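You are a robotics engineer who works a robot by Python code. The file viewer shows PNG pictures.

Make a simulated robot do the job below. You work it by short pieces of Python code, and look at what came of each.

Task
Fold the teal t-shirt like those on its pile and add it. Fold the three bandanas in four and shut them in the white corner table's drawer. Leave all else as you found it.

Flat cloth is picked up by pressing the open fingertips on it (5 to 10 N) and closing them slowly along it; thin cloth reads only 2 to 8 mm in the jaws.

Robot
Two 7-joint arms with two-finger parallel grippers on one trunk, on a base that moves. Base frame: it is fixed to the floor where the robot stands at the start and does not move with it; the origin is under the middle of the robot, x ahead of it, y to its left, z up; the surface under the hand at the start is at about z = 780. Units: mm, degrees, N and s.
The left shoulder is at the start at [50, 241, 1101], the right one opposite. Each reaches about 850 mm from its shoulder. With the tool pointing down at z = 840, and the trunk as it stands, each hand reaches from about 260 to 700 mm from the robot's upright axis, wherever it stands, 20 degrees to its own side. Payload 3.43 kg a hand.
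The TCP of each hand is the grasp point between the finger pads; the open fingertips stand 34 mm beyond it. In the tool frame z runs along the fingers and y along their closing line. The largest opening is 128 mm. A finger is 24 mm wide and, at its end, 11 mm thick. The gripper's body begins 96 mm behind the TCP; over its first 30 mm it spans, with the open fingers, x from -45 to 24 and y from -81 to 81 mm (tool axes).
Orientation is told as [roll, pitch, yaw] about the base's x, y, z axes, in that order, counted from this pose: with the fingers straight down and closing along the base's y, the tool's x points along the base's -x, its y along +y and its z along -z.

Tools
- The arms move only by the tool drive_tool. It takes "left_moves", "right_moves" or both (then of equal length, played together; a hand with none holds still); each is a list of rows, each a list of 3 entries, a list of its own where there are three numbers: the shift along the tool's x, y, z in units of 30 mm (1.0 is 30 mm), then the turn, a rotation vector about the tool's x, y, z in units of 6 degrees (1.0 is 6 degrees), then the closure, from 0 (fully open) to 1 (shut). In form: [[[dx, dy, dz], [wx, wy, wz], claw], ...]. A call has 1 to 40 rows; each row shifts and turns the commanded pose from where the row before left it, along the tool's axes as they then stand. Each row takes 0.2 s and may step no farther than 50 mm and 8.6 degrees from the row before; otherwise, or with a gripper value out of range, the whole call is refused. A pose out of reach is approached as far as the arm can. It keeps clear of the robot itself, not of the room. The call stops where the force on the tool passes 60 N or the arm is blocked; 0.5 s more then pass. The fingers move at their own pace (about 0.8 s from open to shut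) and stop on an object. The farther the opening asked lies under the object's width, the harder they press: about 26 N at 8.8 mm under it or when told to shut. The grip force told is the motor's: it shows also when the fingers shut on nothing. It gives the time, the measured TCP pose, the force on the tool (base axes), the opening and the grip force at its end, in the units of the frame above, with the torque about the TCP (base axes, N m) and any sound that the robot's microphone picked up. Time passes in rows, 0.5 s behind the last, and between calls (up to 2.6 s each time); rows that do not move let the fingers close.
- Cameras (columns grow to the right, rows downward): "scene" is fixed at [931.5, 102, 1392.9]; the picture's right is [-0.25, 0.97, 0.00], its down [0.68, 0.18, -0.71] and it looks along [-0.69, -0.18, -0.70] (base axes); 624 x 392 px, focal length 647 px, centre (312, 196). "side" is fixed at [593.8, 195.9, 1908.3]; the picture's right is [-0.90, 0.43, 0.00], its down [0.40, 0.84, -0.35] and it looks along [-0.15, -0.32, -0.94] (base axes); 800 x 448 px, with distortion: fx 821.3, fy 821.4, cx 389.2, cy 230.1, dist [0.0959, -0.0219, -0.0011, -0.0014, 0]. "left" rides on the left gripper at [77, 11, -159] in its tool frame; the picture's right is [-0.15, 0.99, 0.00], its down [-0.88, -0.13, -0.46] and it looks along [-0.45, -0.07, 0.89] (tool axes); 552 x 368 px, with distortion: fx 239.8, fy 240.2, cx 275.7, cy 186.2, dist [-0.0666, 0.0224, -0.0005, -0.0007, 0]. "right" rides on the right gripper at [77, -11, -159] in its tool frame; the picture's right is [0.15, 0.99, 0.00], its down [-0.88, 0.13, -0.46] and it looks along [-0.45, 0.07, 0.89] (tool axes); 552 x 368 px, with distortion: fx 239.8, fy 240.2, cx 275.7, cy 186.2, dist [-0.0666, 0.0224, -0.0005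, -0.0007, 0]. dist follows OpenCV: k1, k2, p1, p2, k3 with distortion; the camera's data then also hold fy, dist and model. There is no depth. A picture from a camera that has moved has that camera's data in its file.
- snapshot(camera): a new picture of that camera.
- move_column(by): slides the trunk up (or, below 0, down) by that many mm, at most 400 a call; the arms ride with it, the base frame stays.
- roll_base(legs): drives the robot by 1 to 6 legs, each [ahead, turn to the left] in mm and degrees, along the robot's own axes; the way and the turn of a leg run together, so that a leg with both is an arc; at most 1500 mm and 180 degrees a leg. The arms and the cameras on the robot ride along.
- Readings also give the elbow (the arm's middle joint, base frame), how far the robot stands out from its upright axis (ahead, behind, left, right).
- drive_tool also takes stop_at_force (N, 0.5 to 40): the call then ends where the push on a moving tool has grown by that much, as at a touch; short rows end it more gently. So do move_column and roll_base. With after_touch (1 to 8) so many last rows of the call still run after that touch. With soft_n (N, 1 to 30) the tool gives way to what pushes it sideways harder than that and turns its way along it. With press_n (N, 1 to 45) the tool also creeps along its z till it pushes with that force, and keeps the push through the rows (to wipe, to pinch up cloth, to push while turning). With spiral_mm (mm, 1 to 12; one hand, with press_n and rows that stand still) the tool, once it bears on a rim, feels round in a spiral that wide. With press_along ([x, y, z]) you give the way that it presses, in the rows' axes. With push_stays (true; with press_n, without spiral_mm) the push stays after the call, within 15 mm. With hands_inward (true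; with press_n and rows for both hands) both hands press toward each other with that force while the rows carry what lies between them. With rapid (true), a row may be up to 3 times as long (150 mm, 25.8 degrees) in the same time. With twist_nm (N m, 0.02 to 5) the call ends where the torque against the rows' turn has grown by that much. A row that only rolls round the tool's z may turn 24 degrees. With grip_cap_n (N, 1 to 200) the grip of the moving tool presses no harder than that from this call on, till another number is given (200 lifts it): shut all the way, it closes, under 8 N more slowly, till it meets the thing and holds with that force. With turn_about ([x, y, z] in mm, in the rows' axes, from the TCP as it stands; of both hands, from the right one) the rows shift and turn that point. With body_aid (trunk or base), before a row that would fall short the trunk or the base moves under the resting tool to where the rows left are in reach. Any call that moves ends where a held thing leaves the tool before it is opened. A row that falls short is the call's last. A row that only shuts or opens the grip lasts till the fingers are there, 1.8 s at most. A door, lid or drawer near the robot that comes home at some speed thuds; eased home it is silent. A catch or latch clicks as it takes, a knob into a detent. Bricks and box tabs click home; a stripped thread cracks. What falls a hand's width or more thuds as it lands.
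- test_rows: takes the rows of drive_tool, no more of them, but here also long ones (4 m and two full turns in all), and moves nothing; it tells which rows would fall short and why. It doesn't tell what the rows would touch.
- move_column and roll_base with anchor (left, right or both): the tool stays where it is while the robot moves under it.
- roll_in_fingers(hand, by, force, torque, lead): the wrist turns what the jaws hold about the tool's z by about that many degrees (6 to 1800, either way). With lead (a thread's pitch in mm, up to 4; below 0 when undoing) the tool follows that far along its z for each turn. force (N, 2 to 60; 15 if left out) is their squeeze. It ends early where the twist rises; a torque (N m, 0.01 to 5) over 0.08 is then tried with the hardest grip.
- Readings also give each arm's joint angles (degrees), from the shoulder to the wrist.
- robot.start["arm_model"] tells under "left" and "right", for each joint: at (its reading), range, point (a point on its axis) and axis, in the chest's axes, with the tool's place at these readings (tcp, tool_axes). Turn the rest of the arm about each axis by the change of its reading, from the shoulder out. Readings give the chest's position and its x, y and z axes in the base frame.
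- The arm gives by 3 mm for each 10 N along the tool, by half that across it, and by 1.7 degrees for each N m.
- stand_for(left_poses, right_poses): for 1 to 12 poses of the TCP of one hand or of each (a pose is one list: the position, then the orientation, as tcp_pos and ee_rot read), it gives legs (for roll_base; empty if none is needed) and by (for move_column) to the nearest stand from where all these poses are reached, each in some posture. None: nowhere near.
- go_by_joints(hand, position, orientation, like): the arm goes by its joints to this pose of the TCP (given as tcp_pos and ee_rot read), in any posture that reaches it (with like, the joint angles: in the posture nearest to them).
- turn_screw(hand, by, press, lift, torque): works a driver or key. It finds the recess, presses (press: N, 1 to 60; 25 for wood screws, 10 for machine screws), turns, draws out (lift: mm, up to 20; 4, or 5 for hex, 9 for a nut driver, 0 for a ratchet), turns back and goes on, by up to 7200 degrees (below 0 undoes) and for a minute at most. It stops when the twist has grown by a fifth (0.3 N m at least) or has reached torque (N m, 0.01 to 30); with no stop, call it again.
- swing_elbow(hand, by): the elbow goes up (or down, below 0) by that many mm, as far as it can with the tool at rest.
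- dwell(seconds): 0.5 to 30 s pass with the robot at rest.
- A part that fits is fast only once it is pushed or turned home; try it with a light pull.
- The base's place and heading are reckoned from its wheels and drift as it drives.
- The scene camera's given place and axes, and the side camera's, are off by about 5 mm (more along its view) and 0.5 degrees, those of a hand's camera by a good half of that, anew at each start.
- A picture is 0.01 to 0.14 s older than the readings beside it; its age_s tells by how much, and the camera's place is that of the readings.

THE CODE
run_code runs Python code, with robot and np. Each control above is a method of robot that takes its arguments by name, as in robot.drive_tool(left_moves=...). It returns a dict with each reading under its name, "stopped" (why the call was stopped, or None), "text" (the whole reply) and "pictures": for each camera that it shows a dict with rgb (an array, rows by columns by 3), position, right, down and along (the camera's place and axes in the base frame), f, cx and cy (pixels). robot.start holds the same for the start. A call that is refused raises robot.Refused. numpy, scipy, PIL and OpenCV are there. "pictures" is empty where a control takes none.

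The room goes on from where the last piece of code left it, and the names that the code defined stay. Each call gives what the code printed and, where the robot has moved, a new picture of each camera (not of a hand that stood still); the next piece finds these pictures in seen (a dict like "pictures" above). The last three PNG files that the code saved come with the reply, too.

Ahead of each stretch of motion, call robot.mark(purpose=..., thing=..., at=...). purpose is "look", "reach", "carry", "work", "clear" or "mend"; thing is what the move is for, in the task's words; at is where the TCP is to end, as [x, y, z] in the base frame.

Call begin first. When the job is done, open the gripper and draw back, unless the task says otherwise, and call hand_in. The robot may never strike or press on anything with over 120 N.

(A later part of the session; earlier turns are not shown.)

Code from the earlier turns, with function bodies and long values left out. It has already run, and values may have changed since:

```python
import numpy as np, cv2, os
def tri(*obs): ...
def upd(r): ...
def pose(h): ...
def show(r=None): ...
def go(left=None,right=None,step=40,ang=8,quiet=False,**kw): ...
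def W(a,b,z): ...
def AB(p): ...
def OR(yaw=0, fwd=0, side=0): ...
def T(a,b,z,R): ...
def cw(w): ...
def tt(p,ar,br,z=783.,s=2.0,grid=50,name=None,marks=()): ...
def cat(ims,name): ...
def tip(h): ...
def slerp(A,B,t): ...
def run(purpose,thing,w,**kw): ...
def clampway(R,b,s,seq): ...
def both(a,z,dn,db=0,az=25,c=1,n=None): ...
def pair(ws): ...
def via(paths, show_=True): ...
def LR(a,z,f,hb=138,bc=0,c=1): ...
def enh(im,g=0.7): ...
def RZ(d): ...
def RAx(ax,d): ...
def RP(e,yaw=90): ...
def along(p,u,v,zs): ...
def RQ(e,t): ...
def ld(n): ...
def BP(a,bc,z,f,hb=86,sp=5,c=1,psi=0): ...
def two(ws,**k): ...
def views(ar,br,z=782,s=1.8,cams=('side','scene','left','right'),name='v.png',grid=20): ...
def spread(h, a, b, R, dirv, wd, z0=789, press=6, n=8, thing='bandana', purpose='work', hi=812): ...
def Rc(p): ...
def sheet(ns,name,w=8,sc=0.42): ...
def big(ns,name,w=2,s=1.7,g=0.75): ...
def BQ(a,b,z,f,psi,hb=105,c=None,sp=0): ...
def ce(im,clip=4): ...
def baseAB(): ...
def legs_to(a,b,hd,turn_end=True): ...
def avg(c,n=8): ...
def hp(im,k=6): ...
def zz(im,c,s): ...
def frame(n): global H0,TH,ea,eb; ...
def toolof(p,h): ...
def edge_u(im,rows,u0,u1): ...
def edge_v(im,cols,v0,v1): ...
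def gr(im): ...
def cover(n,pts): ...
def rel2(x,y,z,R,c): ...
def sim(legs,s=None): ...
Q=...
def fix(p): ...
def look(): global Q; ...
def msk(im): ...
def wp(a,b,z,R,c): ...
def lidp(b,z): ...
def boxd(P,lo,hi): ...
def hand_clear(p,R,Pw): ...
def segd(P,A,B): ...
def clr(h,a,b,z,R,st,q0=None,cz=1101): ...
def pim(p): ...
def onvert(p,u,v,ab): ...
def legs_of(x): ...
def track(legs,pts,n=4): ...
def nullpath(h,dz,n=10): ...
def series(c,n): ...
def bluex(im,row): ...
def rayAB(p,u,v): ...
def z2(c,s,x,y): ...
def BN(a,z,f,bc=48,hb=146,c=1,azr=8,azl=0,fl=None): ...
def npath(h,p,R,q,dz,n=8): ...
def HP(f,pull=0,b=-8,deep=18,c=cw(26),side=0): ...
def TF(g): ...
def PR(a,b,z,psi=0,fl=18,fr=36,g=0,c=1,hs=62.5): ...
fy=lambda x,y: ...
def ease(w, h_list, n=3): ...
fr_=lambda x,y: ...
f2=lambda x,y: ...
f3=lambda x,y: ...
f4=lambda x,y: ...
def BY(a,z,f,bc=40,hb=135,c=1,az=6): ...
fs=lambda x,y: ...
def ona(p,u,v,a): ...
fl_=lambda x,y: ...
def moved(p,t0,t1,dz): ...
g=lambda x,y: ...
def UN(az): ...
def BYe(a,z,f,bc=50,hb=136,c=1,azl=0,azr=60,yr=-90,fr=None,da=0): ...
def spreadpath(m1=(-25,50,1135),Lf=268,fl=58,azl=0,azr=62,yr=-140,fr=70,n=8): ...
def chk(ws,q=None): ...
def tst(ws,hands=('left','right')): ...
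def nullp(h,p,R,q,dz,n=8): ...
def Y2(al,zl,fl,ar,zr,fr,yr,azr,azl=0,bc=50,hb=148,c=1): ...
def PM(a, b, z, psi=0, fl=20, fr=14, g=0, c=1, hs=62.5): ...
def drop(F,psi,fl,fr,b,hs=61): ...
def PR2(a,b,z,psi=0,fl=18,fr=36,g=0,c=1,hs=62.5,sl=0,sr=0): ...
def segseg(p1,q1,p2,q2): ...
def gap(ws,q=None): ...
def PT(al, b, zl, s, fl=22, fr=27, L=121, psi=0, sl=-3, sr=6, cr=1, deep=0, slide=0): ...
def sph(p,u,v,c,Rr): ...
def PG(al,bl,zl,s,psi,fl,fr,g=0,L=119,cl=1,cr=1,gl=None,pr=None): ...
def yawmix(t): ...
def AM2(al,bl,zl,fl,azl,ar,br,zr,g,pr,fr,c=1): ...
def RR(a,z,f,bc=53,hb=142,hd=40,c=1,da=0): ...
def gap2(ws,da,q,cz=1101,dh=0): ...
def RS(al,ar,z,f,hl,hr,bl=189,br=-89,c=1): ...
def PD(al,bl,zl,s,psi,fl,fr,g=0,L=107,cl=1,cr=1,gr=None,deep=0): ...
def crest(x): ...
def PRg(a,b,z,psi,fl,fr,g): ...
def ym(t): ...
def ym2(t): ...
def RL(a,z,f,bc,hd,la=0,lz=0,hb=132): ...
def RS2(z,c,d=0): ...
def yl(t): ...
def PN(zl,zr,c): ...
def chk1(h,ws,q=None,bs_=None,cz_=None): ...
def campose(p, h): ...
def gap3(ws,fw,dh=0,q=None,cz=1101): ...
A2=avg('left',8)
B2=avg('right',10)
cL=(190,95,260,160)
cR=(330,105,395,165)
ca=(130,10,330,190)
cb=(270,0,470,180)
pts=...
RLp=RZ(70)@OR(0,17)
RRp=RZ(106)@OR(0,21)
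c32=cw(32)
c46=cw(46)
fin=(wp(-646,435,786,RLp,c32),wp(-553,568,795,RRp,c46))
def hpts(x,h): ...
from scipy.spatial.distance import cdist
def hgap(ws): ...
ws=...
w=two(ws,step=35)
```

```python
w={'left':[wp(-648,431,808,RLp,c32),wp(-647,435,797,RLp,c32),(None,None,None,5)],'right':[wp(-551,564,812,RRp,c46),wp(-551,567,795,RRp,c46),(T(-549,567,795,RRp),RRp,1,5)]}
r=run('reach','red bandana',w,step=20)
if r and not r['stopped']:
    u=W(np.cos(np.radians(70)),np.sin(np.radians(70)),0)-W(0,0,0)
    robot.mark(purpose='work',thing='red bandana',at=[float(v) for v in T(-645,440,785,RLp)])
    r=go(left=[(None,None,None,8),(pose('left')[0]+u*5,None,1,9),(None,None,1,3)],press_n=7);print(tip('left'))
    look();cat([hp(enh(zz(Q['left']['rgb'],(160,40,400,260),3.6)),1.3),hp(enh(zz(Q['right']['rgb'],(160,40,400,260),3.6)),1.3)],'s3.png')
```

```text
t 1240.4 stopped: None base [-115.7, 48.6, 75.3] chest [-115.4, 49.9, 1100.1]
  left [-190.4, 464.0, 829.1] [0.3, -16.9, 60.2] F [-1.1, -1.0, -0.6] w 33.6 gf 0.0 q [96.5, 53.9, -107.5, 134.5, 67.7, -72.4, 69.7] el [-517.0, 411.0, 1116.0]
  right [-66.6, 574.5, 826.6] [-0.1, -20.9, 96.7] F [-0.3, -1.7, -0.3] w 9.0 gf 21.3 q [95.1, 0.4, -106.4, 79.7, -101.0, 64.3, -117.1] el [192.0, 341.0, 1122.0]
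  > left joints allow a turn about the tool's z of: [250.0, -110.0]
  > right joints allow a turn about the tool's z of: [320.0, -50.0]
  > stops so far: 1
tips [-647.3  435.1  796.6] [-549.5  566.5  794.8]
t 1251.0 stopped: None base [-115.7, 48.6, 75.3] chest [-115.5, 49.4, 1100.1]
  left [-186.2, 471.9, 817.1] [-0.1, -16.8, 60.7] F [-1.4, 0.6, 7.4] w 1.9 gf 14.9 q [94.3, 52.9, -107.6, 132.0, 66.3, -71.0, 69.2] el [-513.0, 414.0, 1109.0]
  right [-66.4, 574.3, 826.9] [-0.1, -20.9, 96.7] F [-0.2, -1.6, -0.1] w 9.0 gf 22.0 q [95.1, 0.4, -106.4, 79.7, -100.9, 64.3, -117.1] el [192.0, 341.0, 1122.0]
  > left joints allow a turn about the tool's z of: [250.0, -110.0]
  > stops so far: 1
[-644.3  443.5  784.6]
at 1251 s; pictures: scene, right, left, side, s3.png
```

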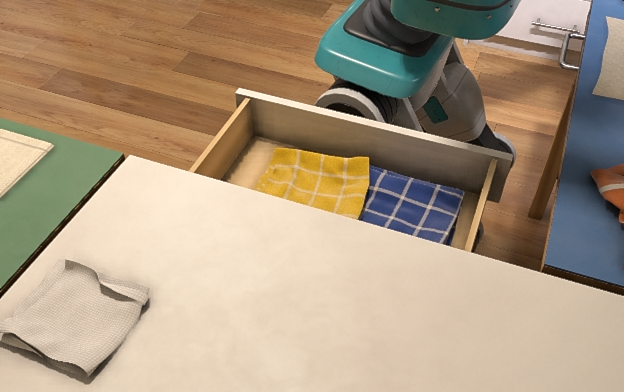

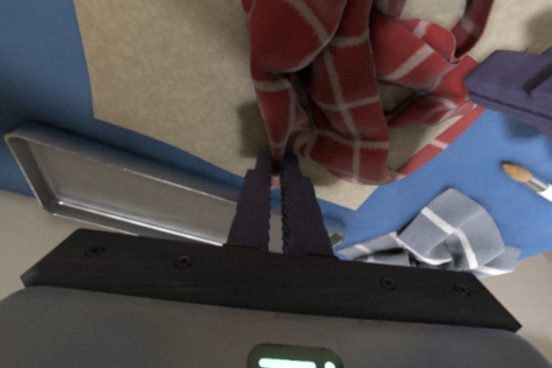

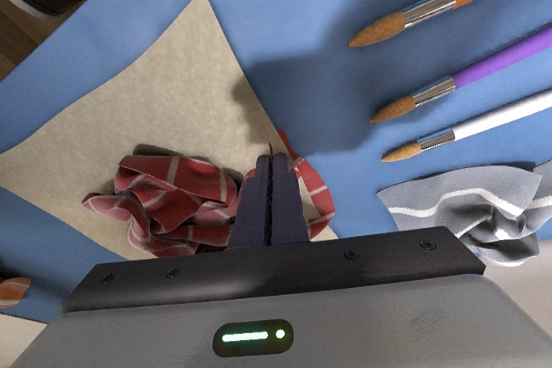

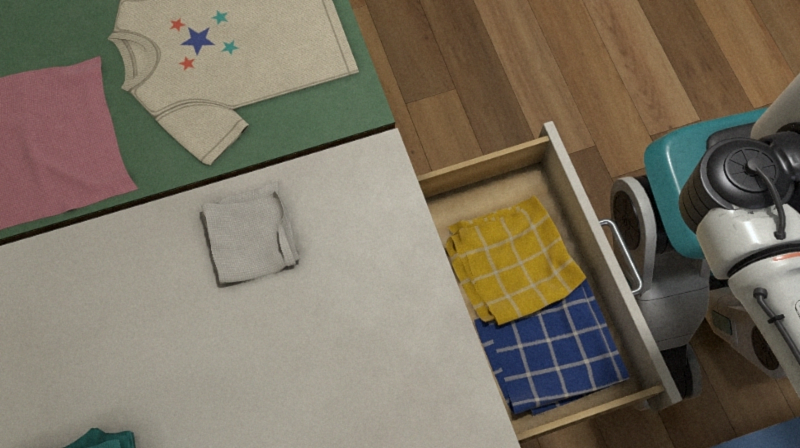

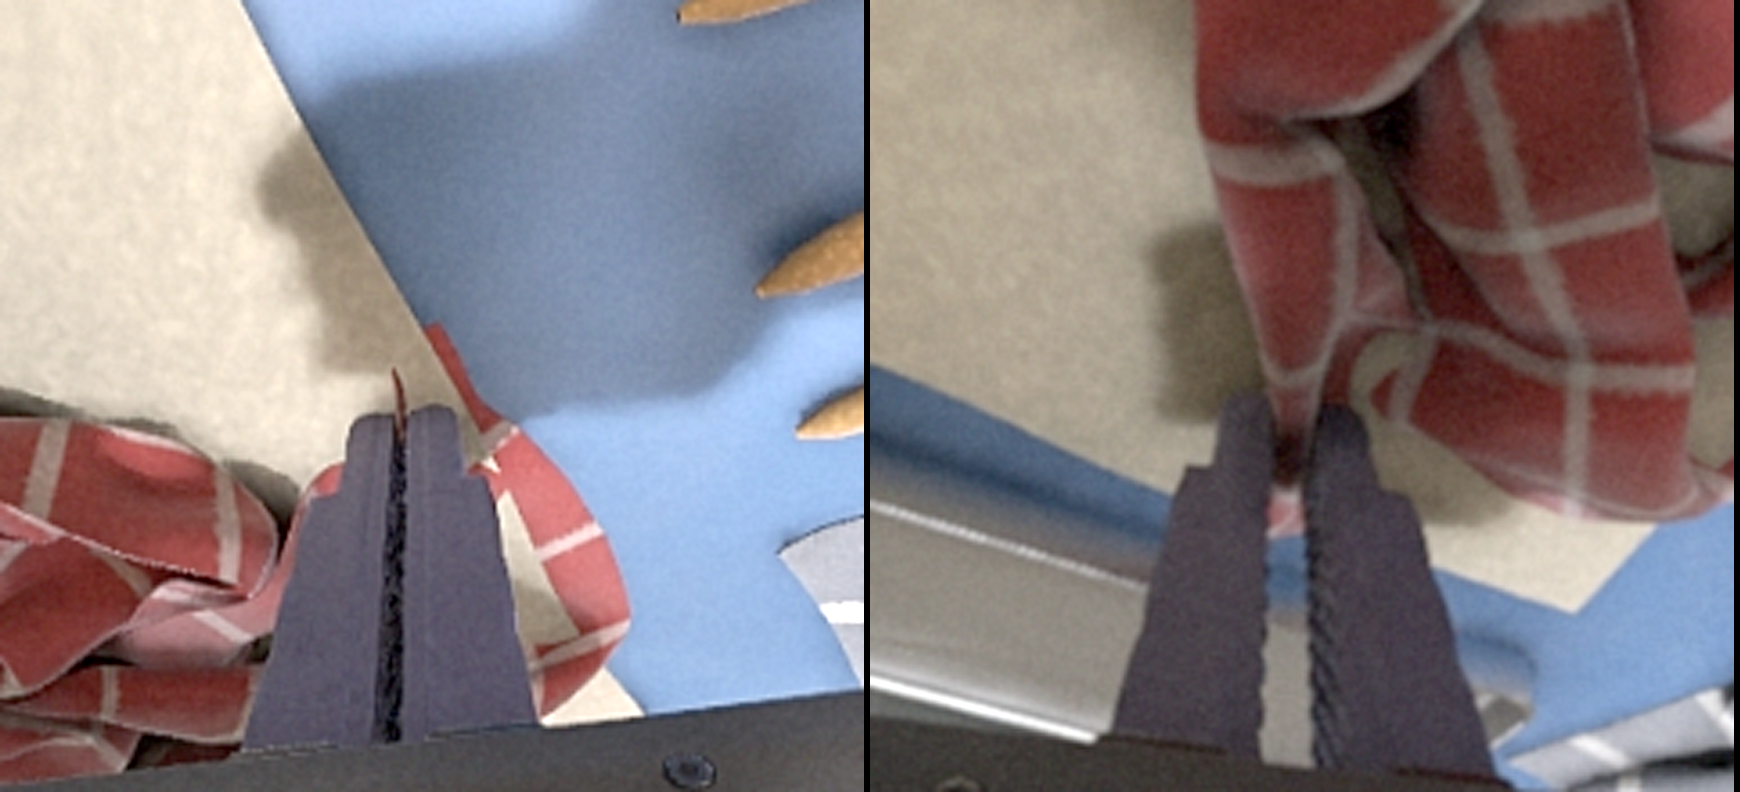

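```python
def LRr(lx,ly,lz,lyaw,lf,rx,ry,rz,ryaw,rf,mix=0):
    Rl=slerp(RZ(lyaw)@OR(0,lf),OR(lyaw,lf),mix);Rr=slerp(RZ(ryaw)@OR(0,rf),OR(ryaw,rf),mix)
    return rel2(lx,ly,lz,Rl,1),rel2(rx,ry,rz,Rr,1)
ws=[LRr(401,176,850,-17,19,528,80,862,20,22),LRr(420,188,940,-35,27,518,36,950,15,30,0.5),LRr(450,190,1050,-55,42,498,-4,1055,8,44,0.9),LRr(472,185,1150,-72,55,485,-20,1150,3,56,1),LRr(478,182,1235,-80,65,478,-26,1235,0,65,1)]
chk(ws);gap(ws);hgap(ws);print(tst(ws))
```

```text
l [-647.  445.  850.] e0 [ 102   57 -102  135   76  -75   64] | r [-540.  562.  862.] e0 [ 102    4 -102   84  -97   69 -116] |
 l [-657.  465.  940.] e0 [112  62 -94 135  86 -79  40] | r [-497.  548.  950.] e0 [ 113   10  -99   97  -98   77 -105] |
 l [-656.  495. 1050.] e0 [123  57 -89 134  85 -86  23] | r [-459.  524. 1055.] e0 [ 125   16  -95  110 -101   85  -92] |
 l [-649.  516. 1150.] e0 [132  52 -86 130  80 -90   6] | r [-444.  510. 1150.] e0 [ 134   18  -91  114 -102   91  -88] |
 l [-646.  522. 1235.] e0 [138  50 -83 126  77 -91  -5] | r [-439.  502. 1235.] e0 [ 141   20  -87  111 -103   93  -89] |
[-647.  445.  850.] forearm gap 195 wrist gap 195
[-657.  465.  940.] forearm gap 219 wrist gap 219
[-656.  495. 1050.] forearm gap 215 wrist gap 215
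[-649.  516. 1150.] forearm gap 205 wrist gap 205
[-646.  522. 1235.] forearm gap 208 wrist gap 208
hand gap [38, 47, 54, 68, 76]
right hand would fall short: row 5 (row 5: the arm would meet the robot's body; short by 53.0 mm and 6.0 degrees)
at 1251 s; pictures: scene, side
```

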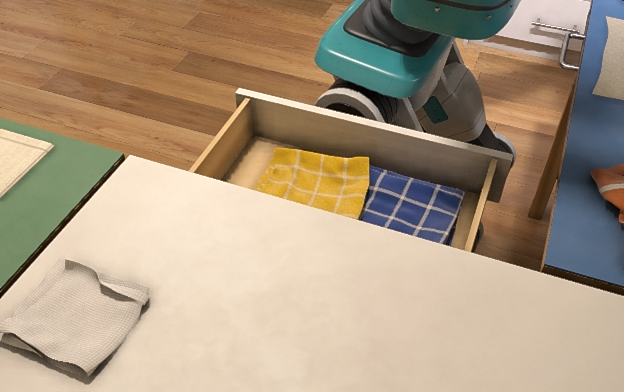

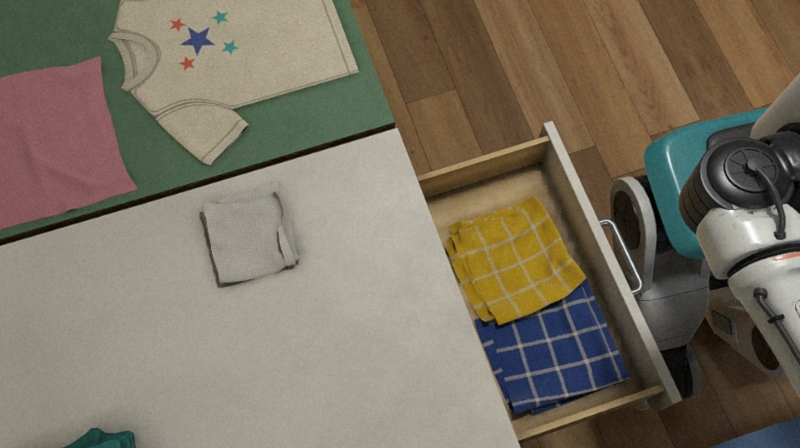

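```python
ws=[LRr(401,176,850,-17,19,528,80,862,20,22),LRr(422,184,940,-35,27,518,32,950,15,30,0.5),LRr(455,172,1050,-55,42,502,-22,1055,8,44,0.9),LRr(482,148,1150,-72,55,494,-57,1150,3,56,1),LRr(492,125,1235,-80,65,492,-83,1235,0,65,1)]
hgap(ws);tx=tst(ws);print(tx)
if 'every' in tx:
    r=run('carry','red bandana',two(ws,step=32))
    look()
```

```text
hand gap [38, 45, 53, 67, 76]
every row is in reach
t 1255.5 stopped: None base [-115.7, 48.6, 75.3] chest [-115.5, 49.9, 1101.1]
  left [-116.9, 527.1, 1246.3] [64.7, -9.1, -10.4] F [0.1, -0.9, 0.2] w 1.9 gf 15.2 q [136.7, 38.1, -85.2, 120.8, 74.3, -91.6, 1.9] el [-462.0, 373.0, 1289.0]
  right [83.2, 475.7, 1248.8] [-0.1, -65.1, 75.2] F [0.7, -1.4, -2.2] w 7.0 gf 16.5 q [140.8, 30.6, -89.5, 116.8, -104.1, 89.8, -93.7] el [311.0, 171.0, 1316.0]
  > left joints allow a turn about the tool's z of: [170.0, -180.0]
  > right joints allow a turn about the tool's z of: [270.0, -80.0]
  > stops so far: 1
tips [-585.3  530.7 1232. ] [-379.4  512.3 1234.5]
at 1256 s; pictures: scene, right, left, side
```

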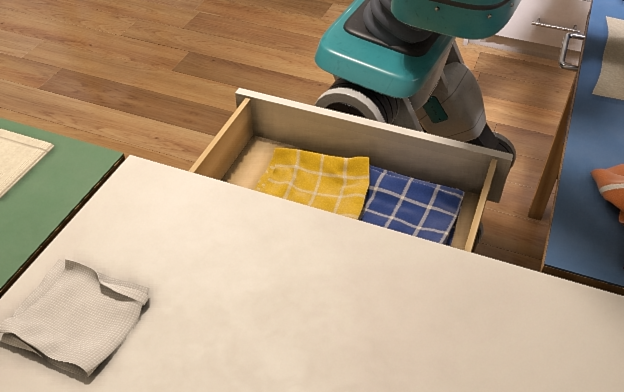

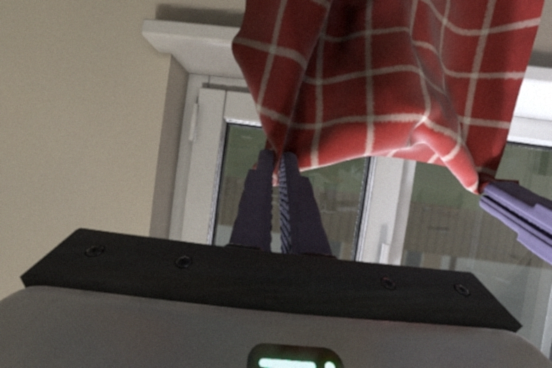

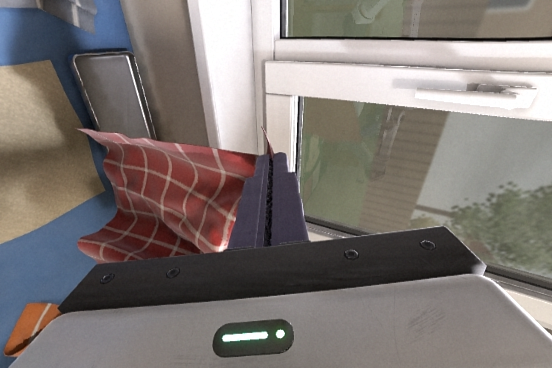

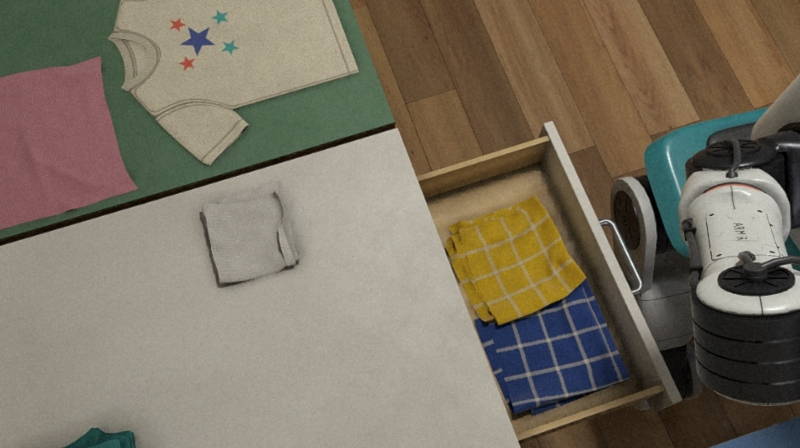

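```python
robot.mark(purpose='carry',thing='red bandana',at=[float(v) for v in W(-57,-143,1249)])
r=upd(robot.roll_base(legs=[[-89,0],[0,-84.6]]));show(r);print(baseAB(),tip('left'),tip('right'))
look()
cat([enh(zz(Q['scene']['rgb'],(100,0,500,260),2.6)),enh(zz(Q['side']['rgb'],(380,40,760,400),1.9))],'s1.png')
```

```text
t 1260.3 stopped: None base [-137.8, -34.0, -8.6] chest [-138.0, -35.6, 1100.6]
  left [336.0, 17.6, 1245.8] [64.6, -8.7, -94.7] F [-0.9, -1.5, 0.3] w 1.9 gf 14.4 q [137.5, 38.4, -86.0, 120.8, 74.9, -90.7, 1.3] el [142.0, 345.0, 1290.0]
  right [307.1, -186.8, 1249.0] [-0.2, -65.1, -8.5] F [-0.7, 0.2, 1.6] w 2.2 gf 4.6 q [140.8, 30.5, -89.4, 116.6, -104.1, 89.8, -93.8] el [29.0, -446.0, 1316.0]
  > stops so far: 1
(np.float64(-518.0964344051995), np.float64(-58.751652652395855), 0.7000000000000011) [ -28.1   70.6 1231.4] [ -23.6 -135.7 1234.7]
at 1260 s; pictures: scene, right, left, side, s1.png
```

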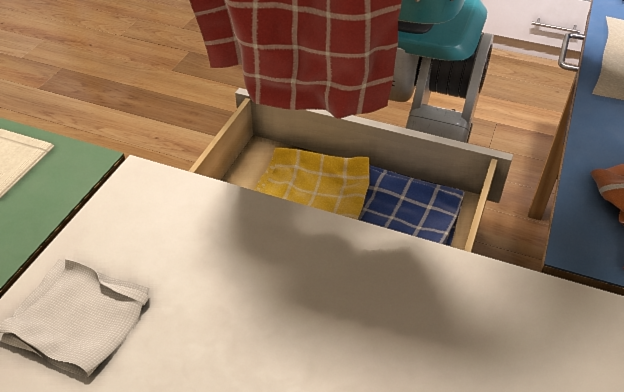

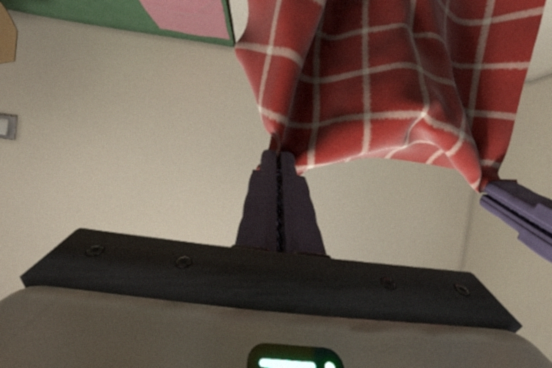

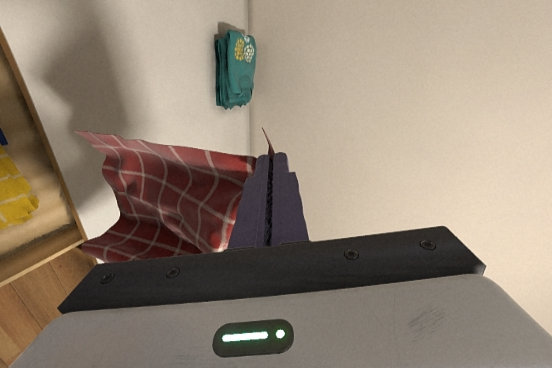

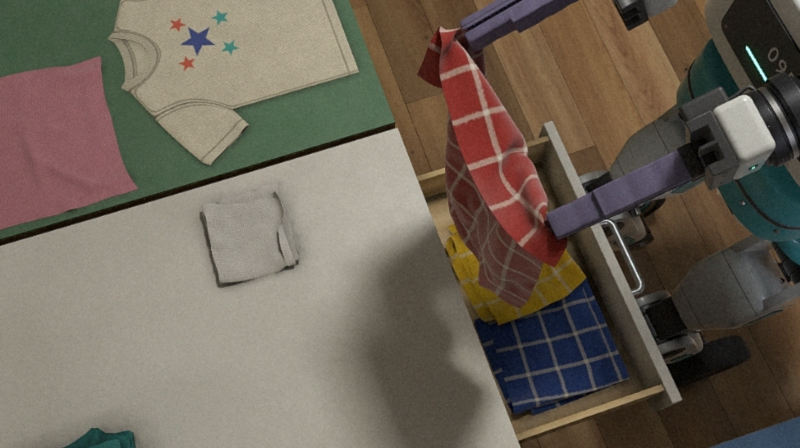

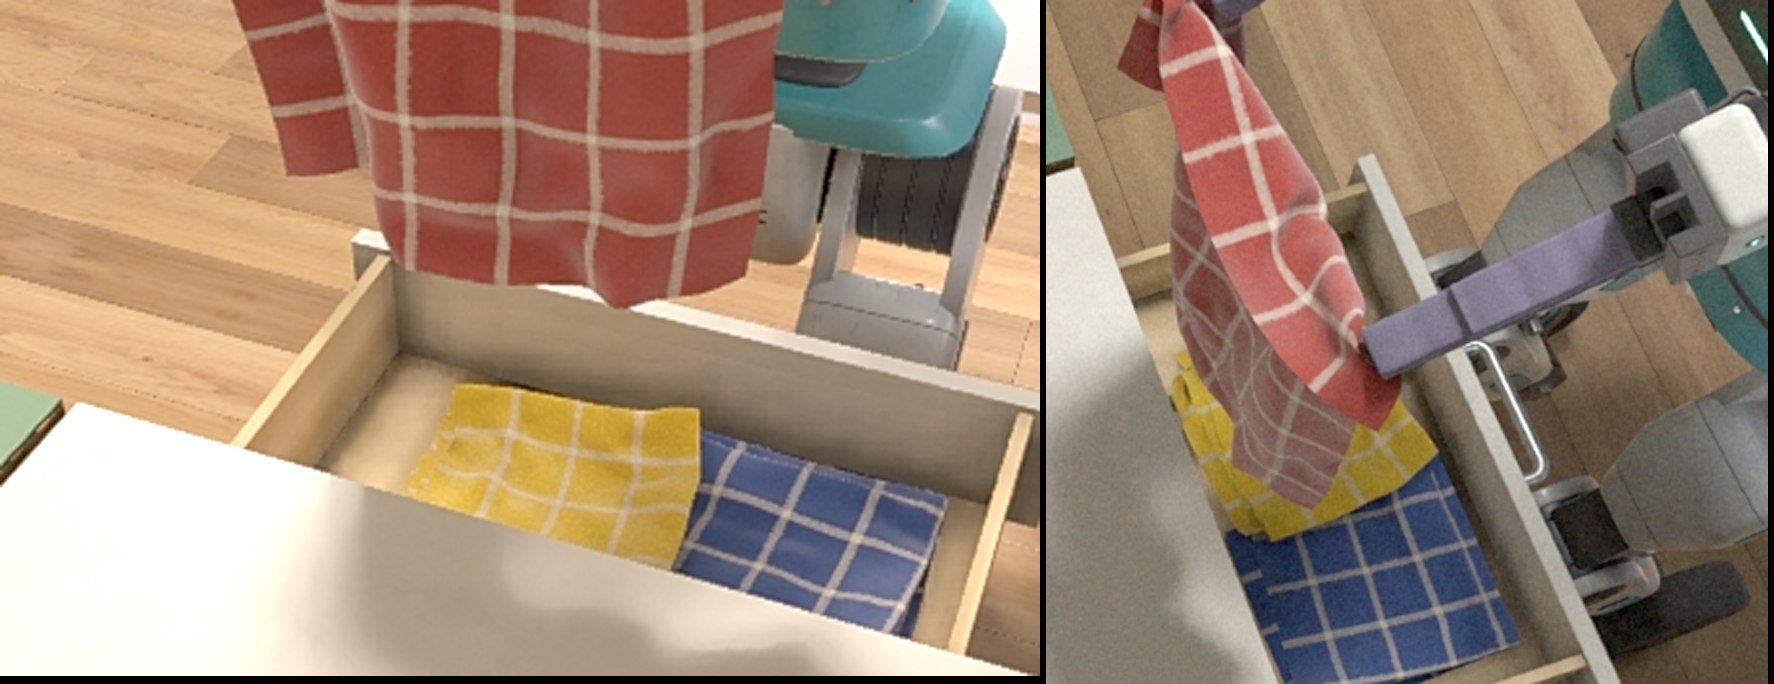

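```python
sc,sd=Q['scene'],Q['side']
X,e=tri((sc,386.5,104.6),(sd,525.3,305.8));print('BL',AB(X).round(),e)
X,e=tri((sc,386.5,104.6),(Q['left'],75,132));print('BL',AB(X).round(),e)
X,e=tri((sc,338,118),(sd,479,285));print('lobe',AB(X).round(),e)
print('BR',along(sc,210.8,67.3,[870,890,910]));print('mid',along(sc,250,100,[870,890,910]))
def RD(a,z,f,bl=205,d=206,ly=-80,ry=0,c=1,da=0): return wp(a-da,bl,z,OR(ly,f),c),wp(a+da,bl-d,z,OR(ry,f),c)
ws=[RD(-58,1170,60,140),RD(-72,1095,54,192),RD(-55,1058,52),RD(25,1036,54),RD(126,984,55),RD(202,944,56),RD(236,918,56)]
chk(ws);gap(ws);hgap(ws);print(tst(ws))
print(tst(ws+[RD(250,860,52),RD(250,805,48)]))
```

```text
BL [-47.  76. 947.] [np.float64(5.17041386433853), np.float64(5.17041386433852)]
BL [-43.  76. 951.] [np.float64(6.54841147131533), np.float64(6.5484114713153305)]
lobe [ -4.  33. 947.] [np.float64(4.5739699895208945), np.float64(4.573969989520869)]
BR [[-141.0, -203.0, 870.0], [-115.0, -187.0, 890.0], [-89.0, -171.0, 910.0]]
mid [[-91.0, -117.0, 870.0], [-67.0, -104.0, 890.0], [-42.0, -91.0, 910.0]]
 l [ -58.  140. 1170.] e0 [135  56 -86 134  78 -89  -2] | r [ -58.  -66. 1170.] e0 [ 139   16  -90  116 -101   93  -80] |
 l [ -72.  192. 1095.] e0 [130  70 -90 142  77 -85  -8] | r [ -72.  -14. 1095.] e0 [ 134    5  -92  113 -101   92  -71] |
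 l [ -55.  205. 1058.] e0 [125  73 -94 142  71 -81 -10] | r [ -55.   -1. 1058.] e0 [ 130    2  -96  111 -104   89  -70] |
 l [  25.  205. 1036.] e0 [ 117   67 -100  130   59  -71  -11] | r [  25.   -1. 1036.] e0 [ 124    3 -104  102 -113   81  -76] |
 l [126. 205. 984.] e0 [ 107   56 -103  111   49  -59  -11] | r [126.  -1. 984.] e0 [ 114    0 -112   85 -121   69  -83] |
 l [202. 205. 944.] e0 [ 100   47 -105   93   46  -48  -12] | r [202.  -1. 944.] e0 [ 105   -5 -116   66 -124   59  -90] |
 l [236. 205. 918.] e0 [  96   41 -105   83   46  -43  -14] | r [236.  -1. 918.] e0 [ 100   -8 -117   53 -124   53  -95] |
[ -58.  140. 1170.] forearm gap 206 wrist gap 206
[ -72.  192. 1095.] forearm gap 206 wrist gap 206
[ -55.  205. 1058.] forearm gap 206 wrist gap 206
[  25.  205. 1036.] forearm gap 206 wrist gap 206
[126. 205. 984.] forearm gap 206 wrist gap 206
[202. 205. 944.] forearm gap 206 wrist gap 206
[236. 205. 918.] forearm gap 206 wrist gap 206
hand gap [74, 74, 74, 74, 74, 74, 74]
right hand would fall short: row 1, 2, 3 (row 1: the arm would meet the robot's body; short by 90.0 mm and 5.0 degrees)
right hand would fall short: row 1, 2, 3 (row 1: the arm would meet the robot's body; short by 90.0 mm and 5.0 degrees)
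at 1262 s; pictures: scene, side
```

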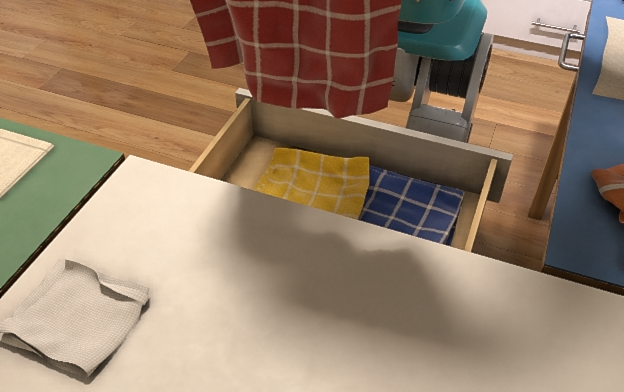

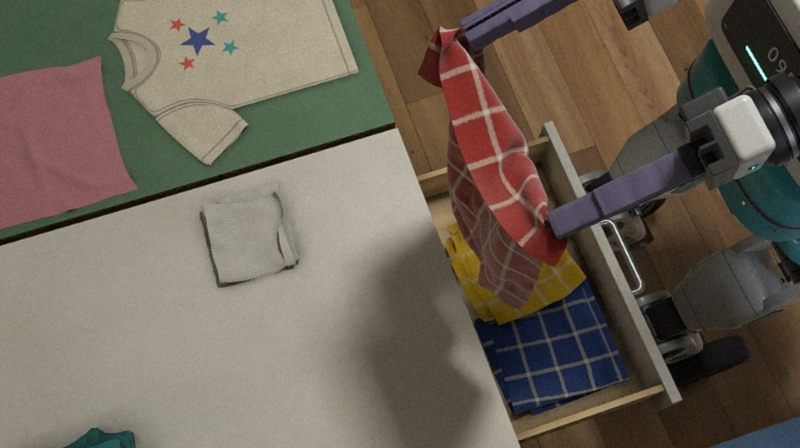

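```python
def RD(a,z,f,bl=205,hr=24,d=206,ly=-80,c=1,da=0): return wp(a-da,bl,z,OR(ly,f),c),wp(a+da,bl-d,z,RZ(hr)@OR(0,f),c)
ws=[RD(-42,1165,56,110,12),RD(-62,1090,46,170,22),RD(-62,1030,42,202,26),RD(-40,1010,44,205,26),RD(30,1000,48,205,24),RD(120,950,52,205,20),RD(170,922,53,205,18)]
chk(ws);gap(ws);hgap(ws);print(tst(ws))
print(tst(ws+[RD(215,890,53,205,16),RD(236,850,50,205,16),RD(240,805,46,205,16)]))
```

```text
l [ -42.  110. 1165.] e0 [134  48 -87 127  80 -90  -1] | r [ -42.  -96. 1165.] e0 [ 134   32  -88  121 -100   82  -97] |
 l [ -62.  170. 1090.] e0 [129  62 -90 133  84 -88  -9] | r [ -62.  -36. 1090.] e0 [ 127   25  -89  119  -97   76 -101] |
 l [ -62.  202. 1030.] e0 [124  70 -95 136  79 -83 -13] | r [ -62.   -4. 1030.] e0 [ 121   20  -93  118 -102   72 -100] |
 l [ -40.  205. 1010.] e0 [120  70 -98 136  72 -79 -12] | r [ -40.   -1. 1010.] e0 [ 118   20  -96  117 -108   69  -99] |
 l [  30.  205. 1000.] e0 [ 114   64 -101  126   62  -71  -13] | r [  30.   -1. 1000.] e0 [ 114   19 -100  109 -116   64 -102] |
 l [120. 205. 950.] e0 [ 104   56 -104  111   48  -58  -11] | r [120.  -1. 950.] e0 [ 105   15 -106   94 -128   56 -102] |
 l [170. 205. 922.] e0 [  99   50 -105   99   46  -51  -11] | r [170.  -1. 922.] e0 [ 100   10 -107   81 -130   51 -104] |
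[ -42.  110. 1165.] forearm gap 252 wrist gap 252
[ -62.  170. 1090.] forearm gap 279 wrist gap 279
[ -62.  202. 1030.] forearm gap 286 wrist gap 286
[ -40.  205. 1010.] forearm gap 289 wrist gap 289
[  30.  205. 1000.] forearm gap 288 wrist gap 288
[120. 205. 950.] forearm gap 279 wrist gap 279
[170. 205. 922.] forearm gap 273 wrist gap 273
hand gap [100, 112, 114, 116, 117, 114, 112]
every row is in reach
every row is in reach
at 1262 s; pictures: scene, side
```

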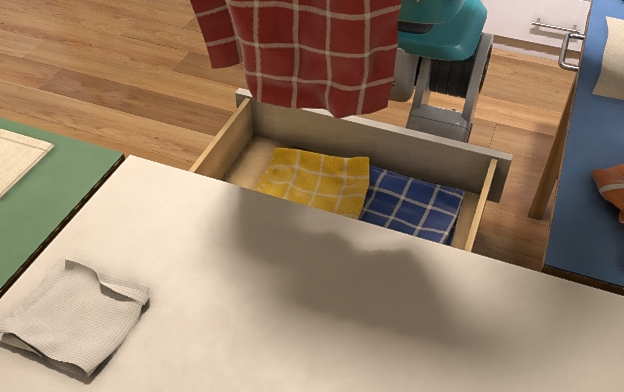

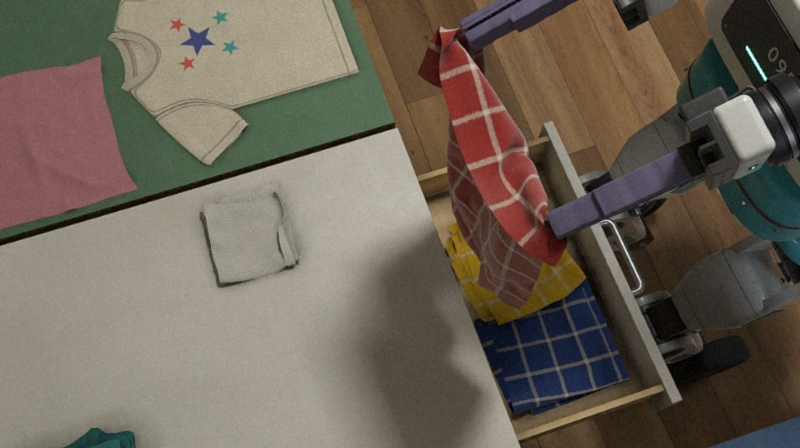

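```python
ws=[RD(-42,1165,56,110,12),RD(-62,1090,46,170,22),RD(-62,1034,42,202,26),RD(-40,1016,44,205,26),RD(30,1003,48,205,24),RD(120,952,52,205,20),RD(178,918,53,205,18)]
r=run('work','red bandana',two(ws,step=26))
look()
views((-80,320),(-180,300),782,1.7,('side','scene'),'s2.png',50)
```

```text
t 1267.2 stopped: None base [-137.8, -34.0, -8.7] chest [-138.0, -35.7, 1101.0]
  left [565.2, 116.3, 939.5] [52.5, -7.9, -93.2] F [-0.1, -0.6, -1.3] w 1.9 gf 15.4 q [97.4, 48.6, -103.5, 96.6, 45.7, -50.7, -12.4] el [195.0, 380.0, 1125.0]
  right [530.7, -95.2, 938.7] [0.0, -52.9, 9.0] F [-2.4, 1.0, 0.4] w 2.2 gf 4.2 q [99.5, 10.2, -107.3, 79.4, -129.9, 49.6, -105.3] el [173.0, -362.0, 1146.0]
  > left joints allow a turn about the tool's z of: [190.0, -270.0]
  > right joints allow a turn about the tool's z of: [310.0, -90.0]
  > stops so far: 1
tips [178.4 204.8 919. ] [177.2  -1.  918.2]
at 1267 s; pictures: scene, right, left, side, s2.png
```

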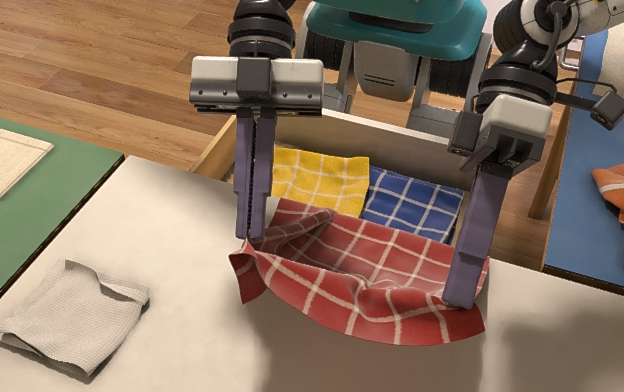

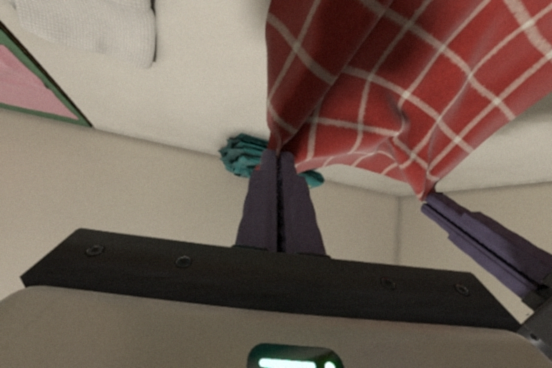

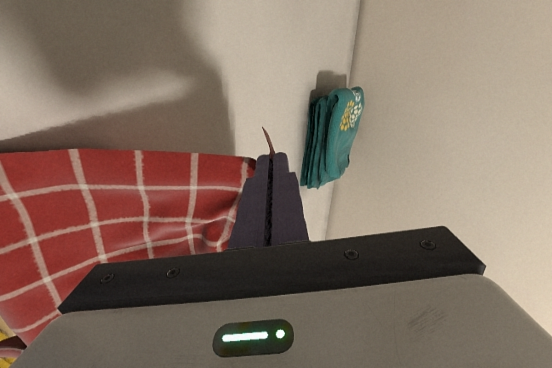

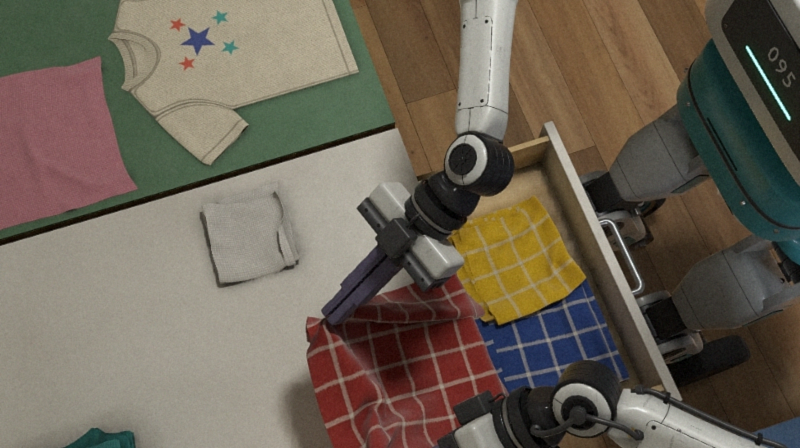

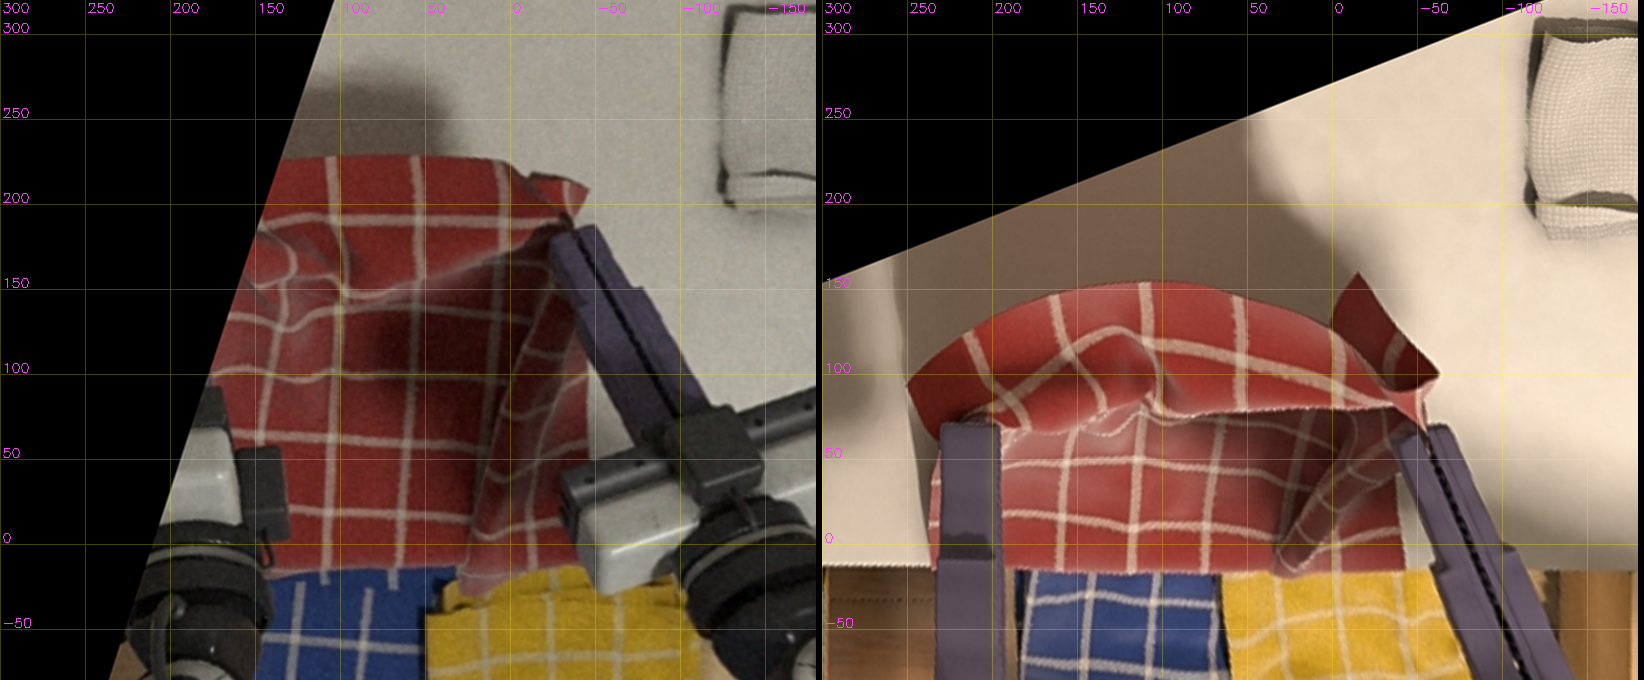

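```python
ws=[RD(225,900,55,203,16),RD(268,872,56,200,14),RD(284,840,55,198,14),RD(282,803,52,198,14)]
print(tst(ws))
r=run('work','red bandana',two(ws,step=22))
look()
views((-60,340),(-140,300),782,1.9,('side','scene'),'s3.png',50)
```

```text
every row is in reach
t 1269.8 stopped: None base [-137.8, -34.0, -8.6] chest [-138.2, -35.9, 1101.6]
  left [665.9, 92.9, 823.6] [51.8, -7.8, -93.1] F [-1.3, -1.9, -0.2] w 1.9 gf 14.4 q [83.9, 27.5, -106.9, 56.5, 49.4, -30.5, -19.3] el [244.0, 279.0, 1066.0]
  right [634.0, -117.5, 824.3] [0.1, -52.3, 4.4] F [-1.1, 0.4, 0.4] w 2.2 gf 4.2 q [79.7, -11.8, -106.5, 22.6, -116.5, 29.9, -134.1] el [178.0, -243.0, 1042.0]
  > left joints allow a turn about the tool's z of: [180.0, -270.0]
  > right joints allow a turn about the tool's z of: [320.0, -40.0]
  > stops so far: 1
tips [281.3 198.  802.8] [283.1  -8.4 803.5]
at 1270 s; pictures: scene, right, left, side, s3.png
```

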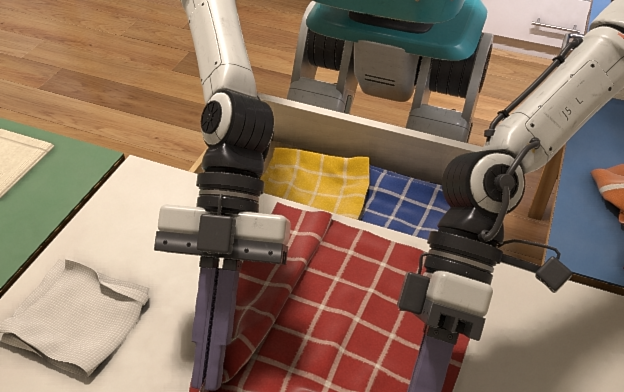

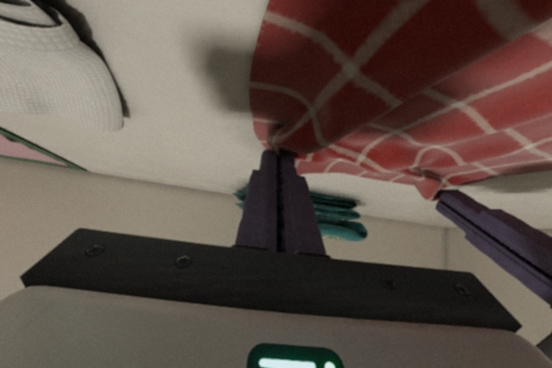

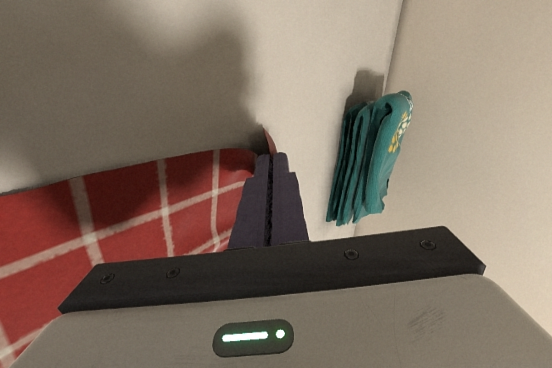

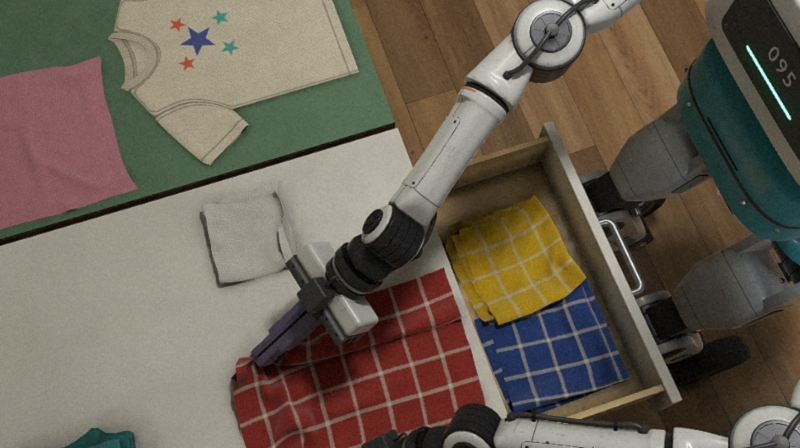

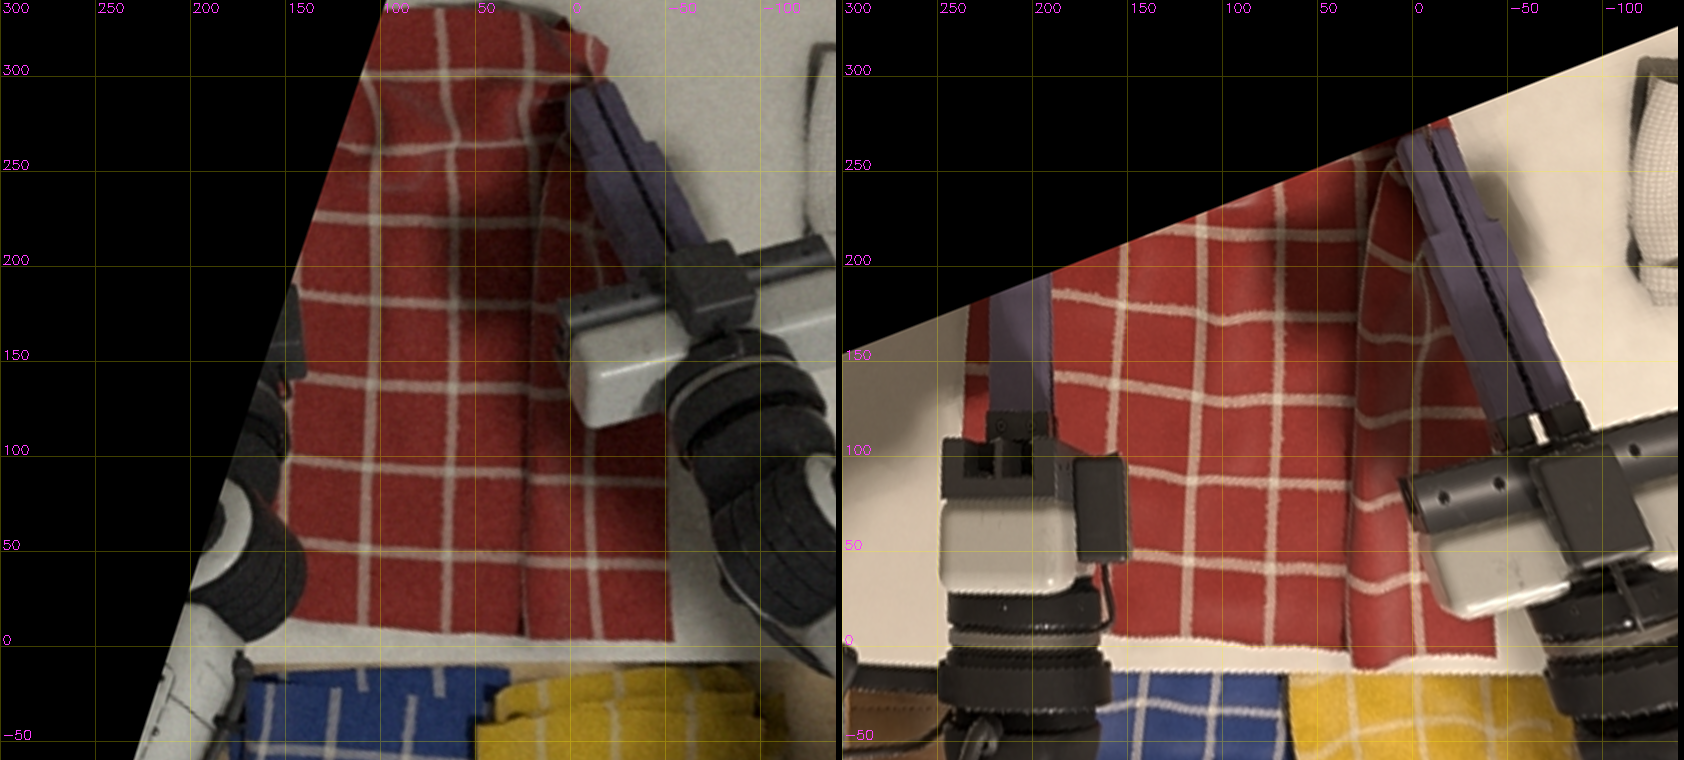

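```python
c26=cw(24)
a0=RD(282,806,52,198,14,c=c26)
w1={'left':[a0[0]+(3,)],'right':[a0[1]+(3,)]}
ws=[RD(262,830,50,200,16,c=c26),(wp(190,208,872,slerp(OR(-80,50),RZ(-40)@OR(0,17),0.35),c32),wp(190,-14,872,RZ(24)@OR(0,40),c32)),(wp(90,214,866,slerp(OR(-80,50),RZ(-40)@OR(0,17),0.78),c32),wp(85,-24,866,RZ(35)@OR(0,25),c32)),(wp(36,216,828,RZ(-42)@OR(0,17),c32),wp(22,-30,828,RZ(40)@OR(0,17),c32))]
print(tst([a0]+ws));hgap(ws)
w=two(ws,step=40)
w={h:w1[h]+w[h] for h in w}
robot.mark(purpose='clear',thing='red bandana',at=[float(v) for v in w['right'][-1][0]])
r=run('reach','red bandana',w)
look()
cat([tt(Q['left'],(-30,110),(160,290),782,4,grid=20),tt(Q['right'],(-30,110),(-100,30),782,4,grid=20)],'s4.png')
```

```text
every row is in reach
hand gap [107, 112, 108, 118]
t 1272.9 stopped: None base [-137.8, -34.1, -8.7] chest [-138.0, -35.9, 1100.6]
  left [447.5, 153.5, 861.3] [-0.3, -16.9, -51.1] F [1.3, -1.3, 1.4] w 32.0 gf 0.1 q [94.9, 53.9, -99.4, 90.2, 95.4, -67.9, -7.4] el [178.0, 402.0, 1114.0]
  right [391.0, -100.0, 861.2] [0.0, -16.8, 30.8] F [1.3, 0.0, 0.5] w 32.0 gf 0.0 q [97.1, 14.1, -102.2, 84.1, -90.8, 65.9, -148.1] el [168.0, -382.0, 1134.0]
  > left joints allow a turn about the tool's z of: [160.0, -180.0]
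  > right joints allow a turn about the tool's z of: [320.0, -20.0]
  > stops so far: 1
tips [ 36.4 215.8 828.8] [ 21.9 -30.5 828.7]
at 1273 s; pictures: scene, right, left, side, s4.png
```

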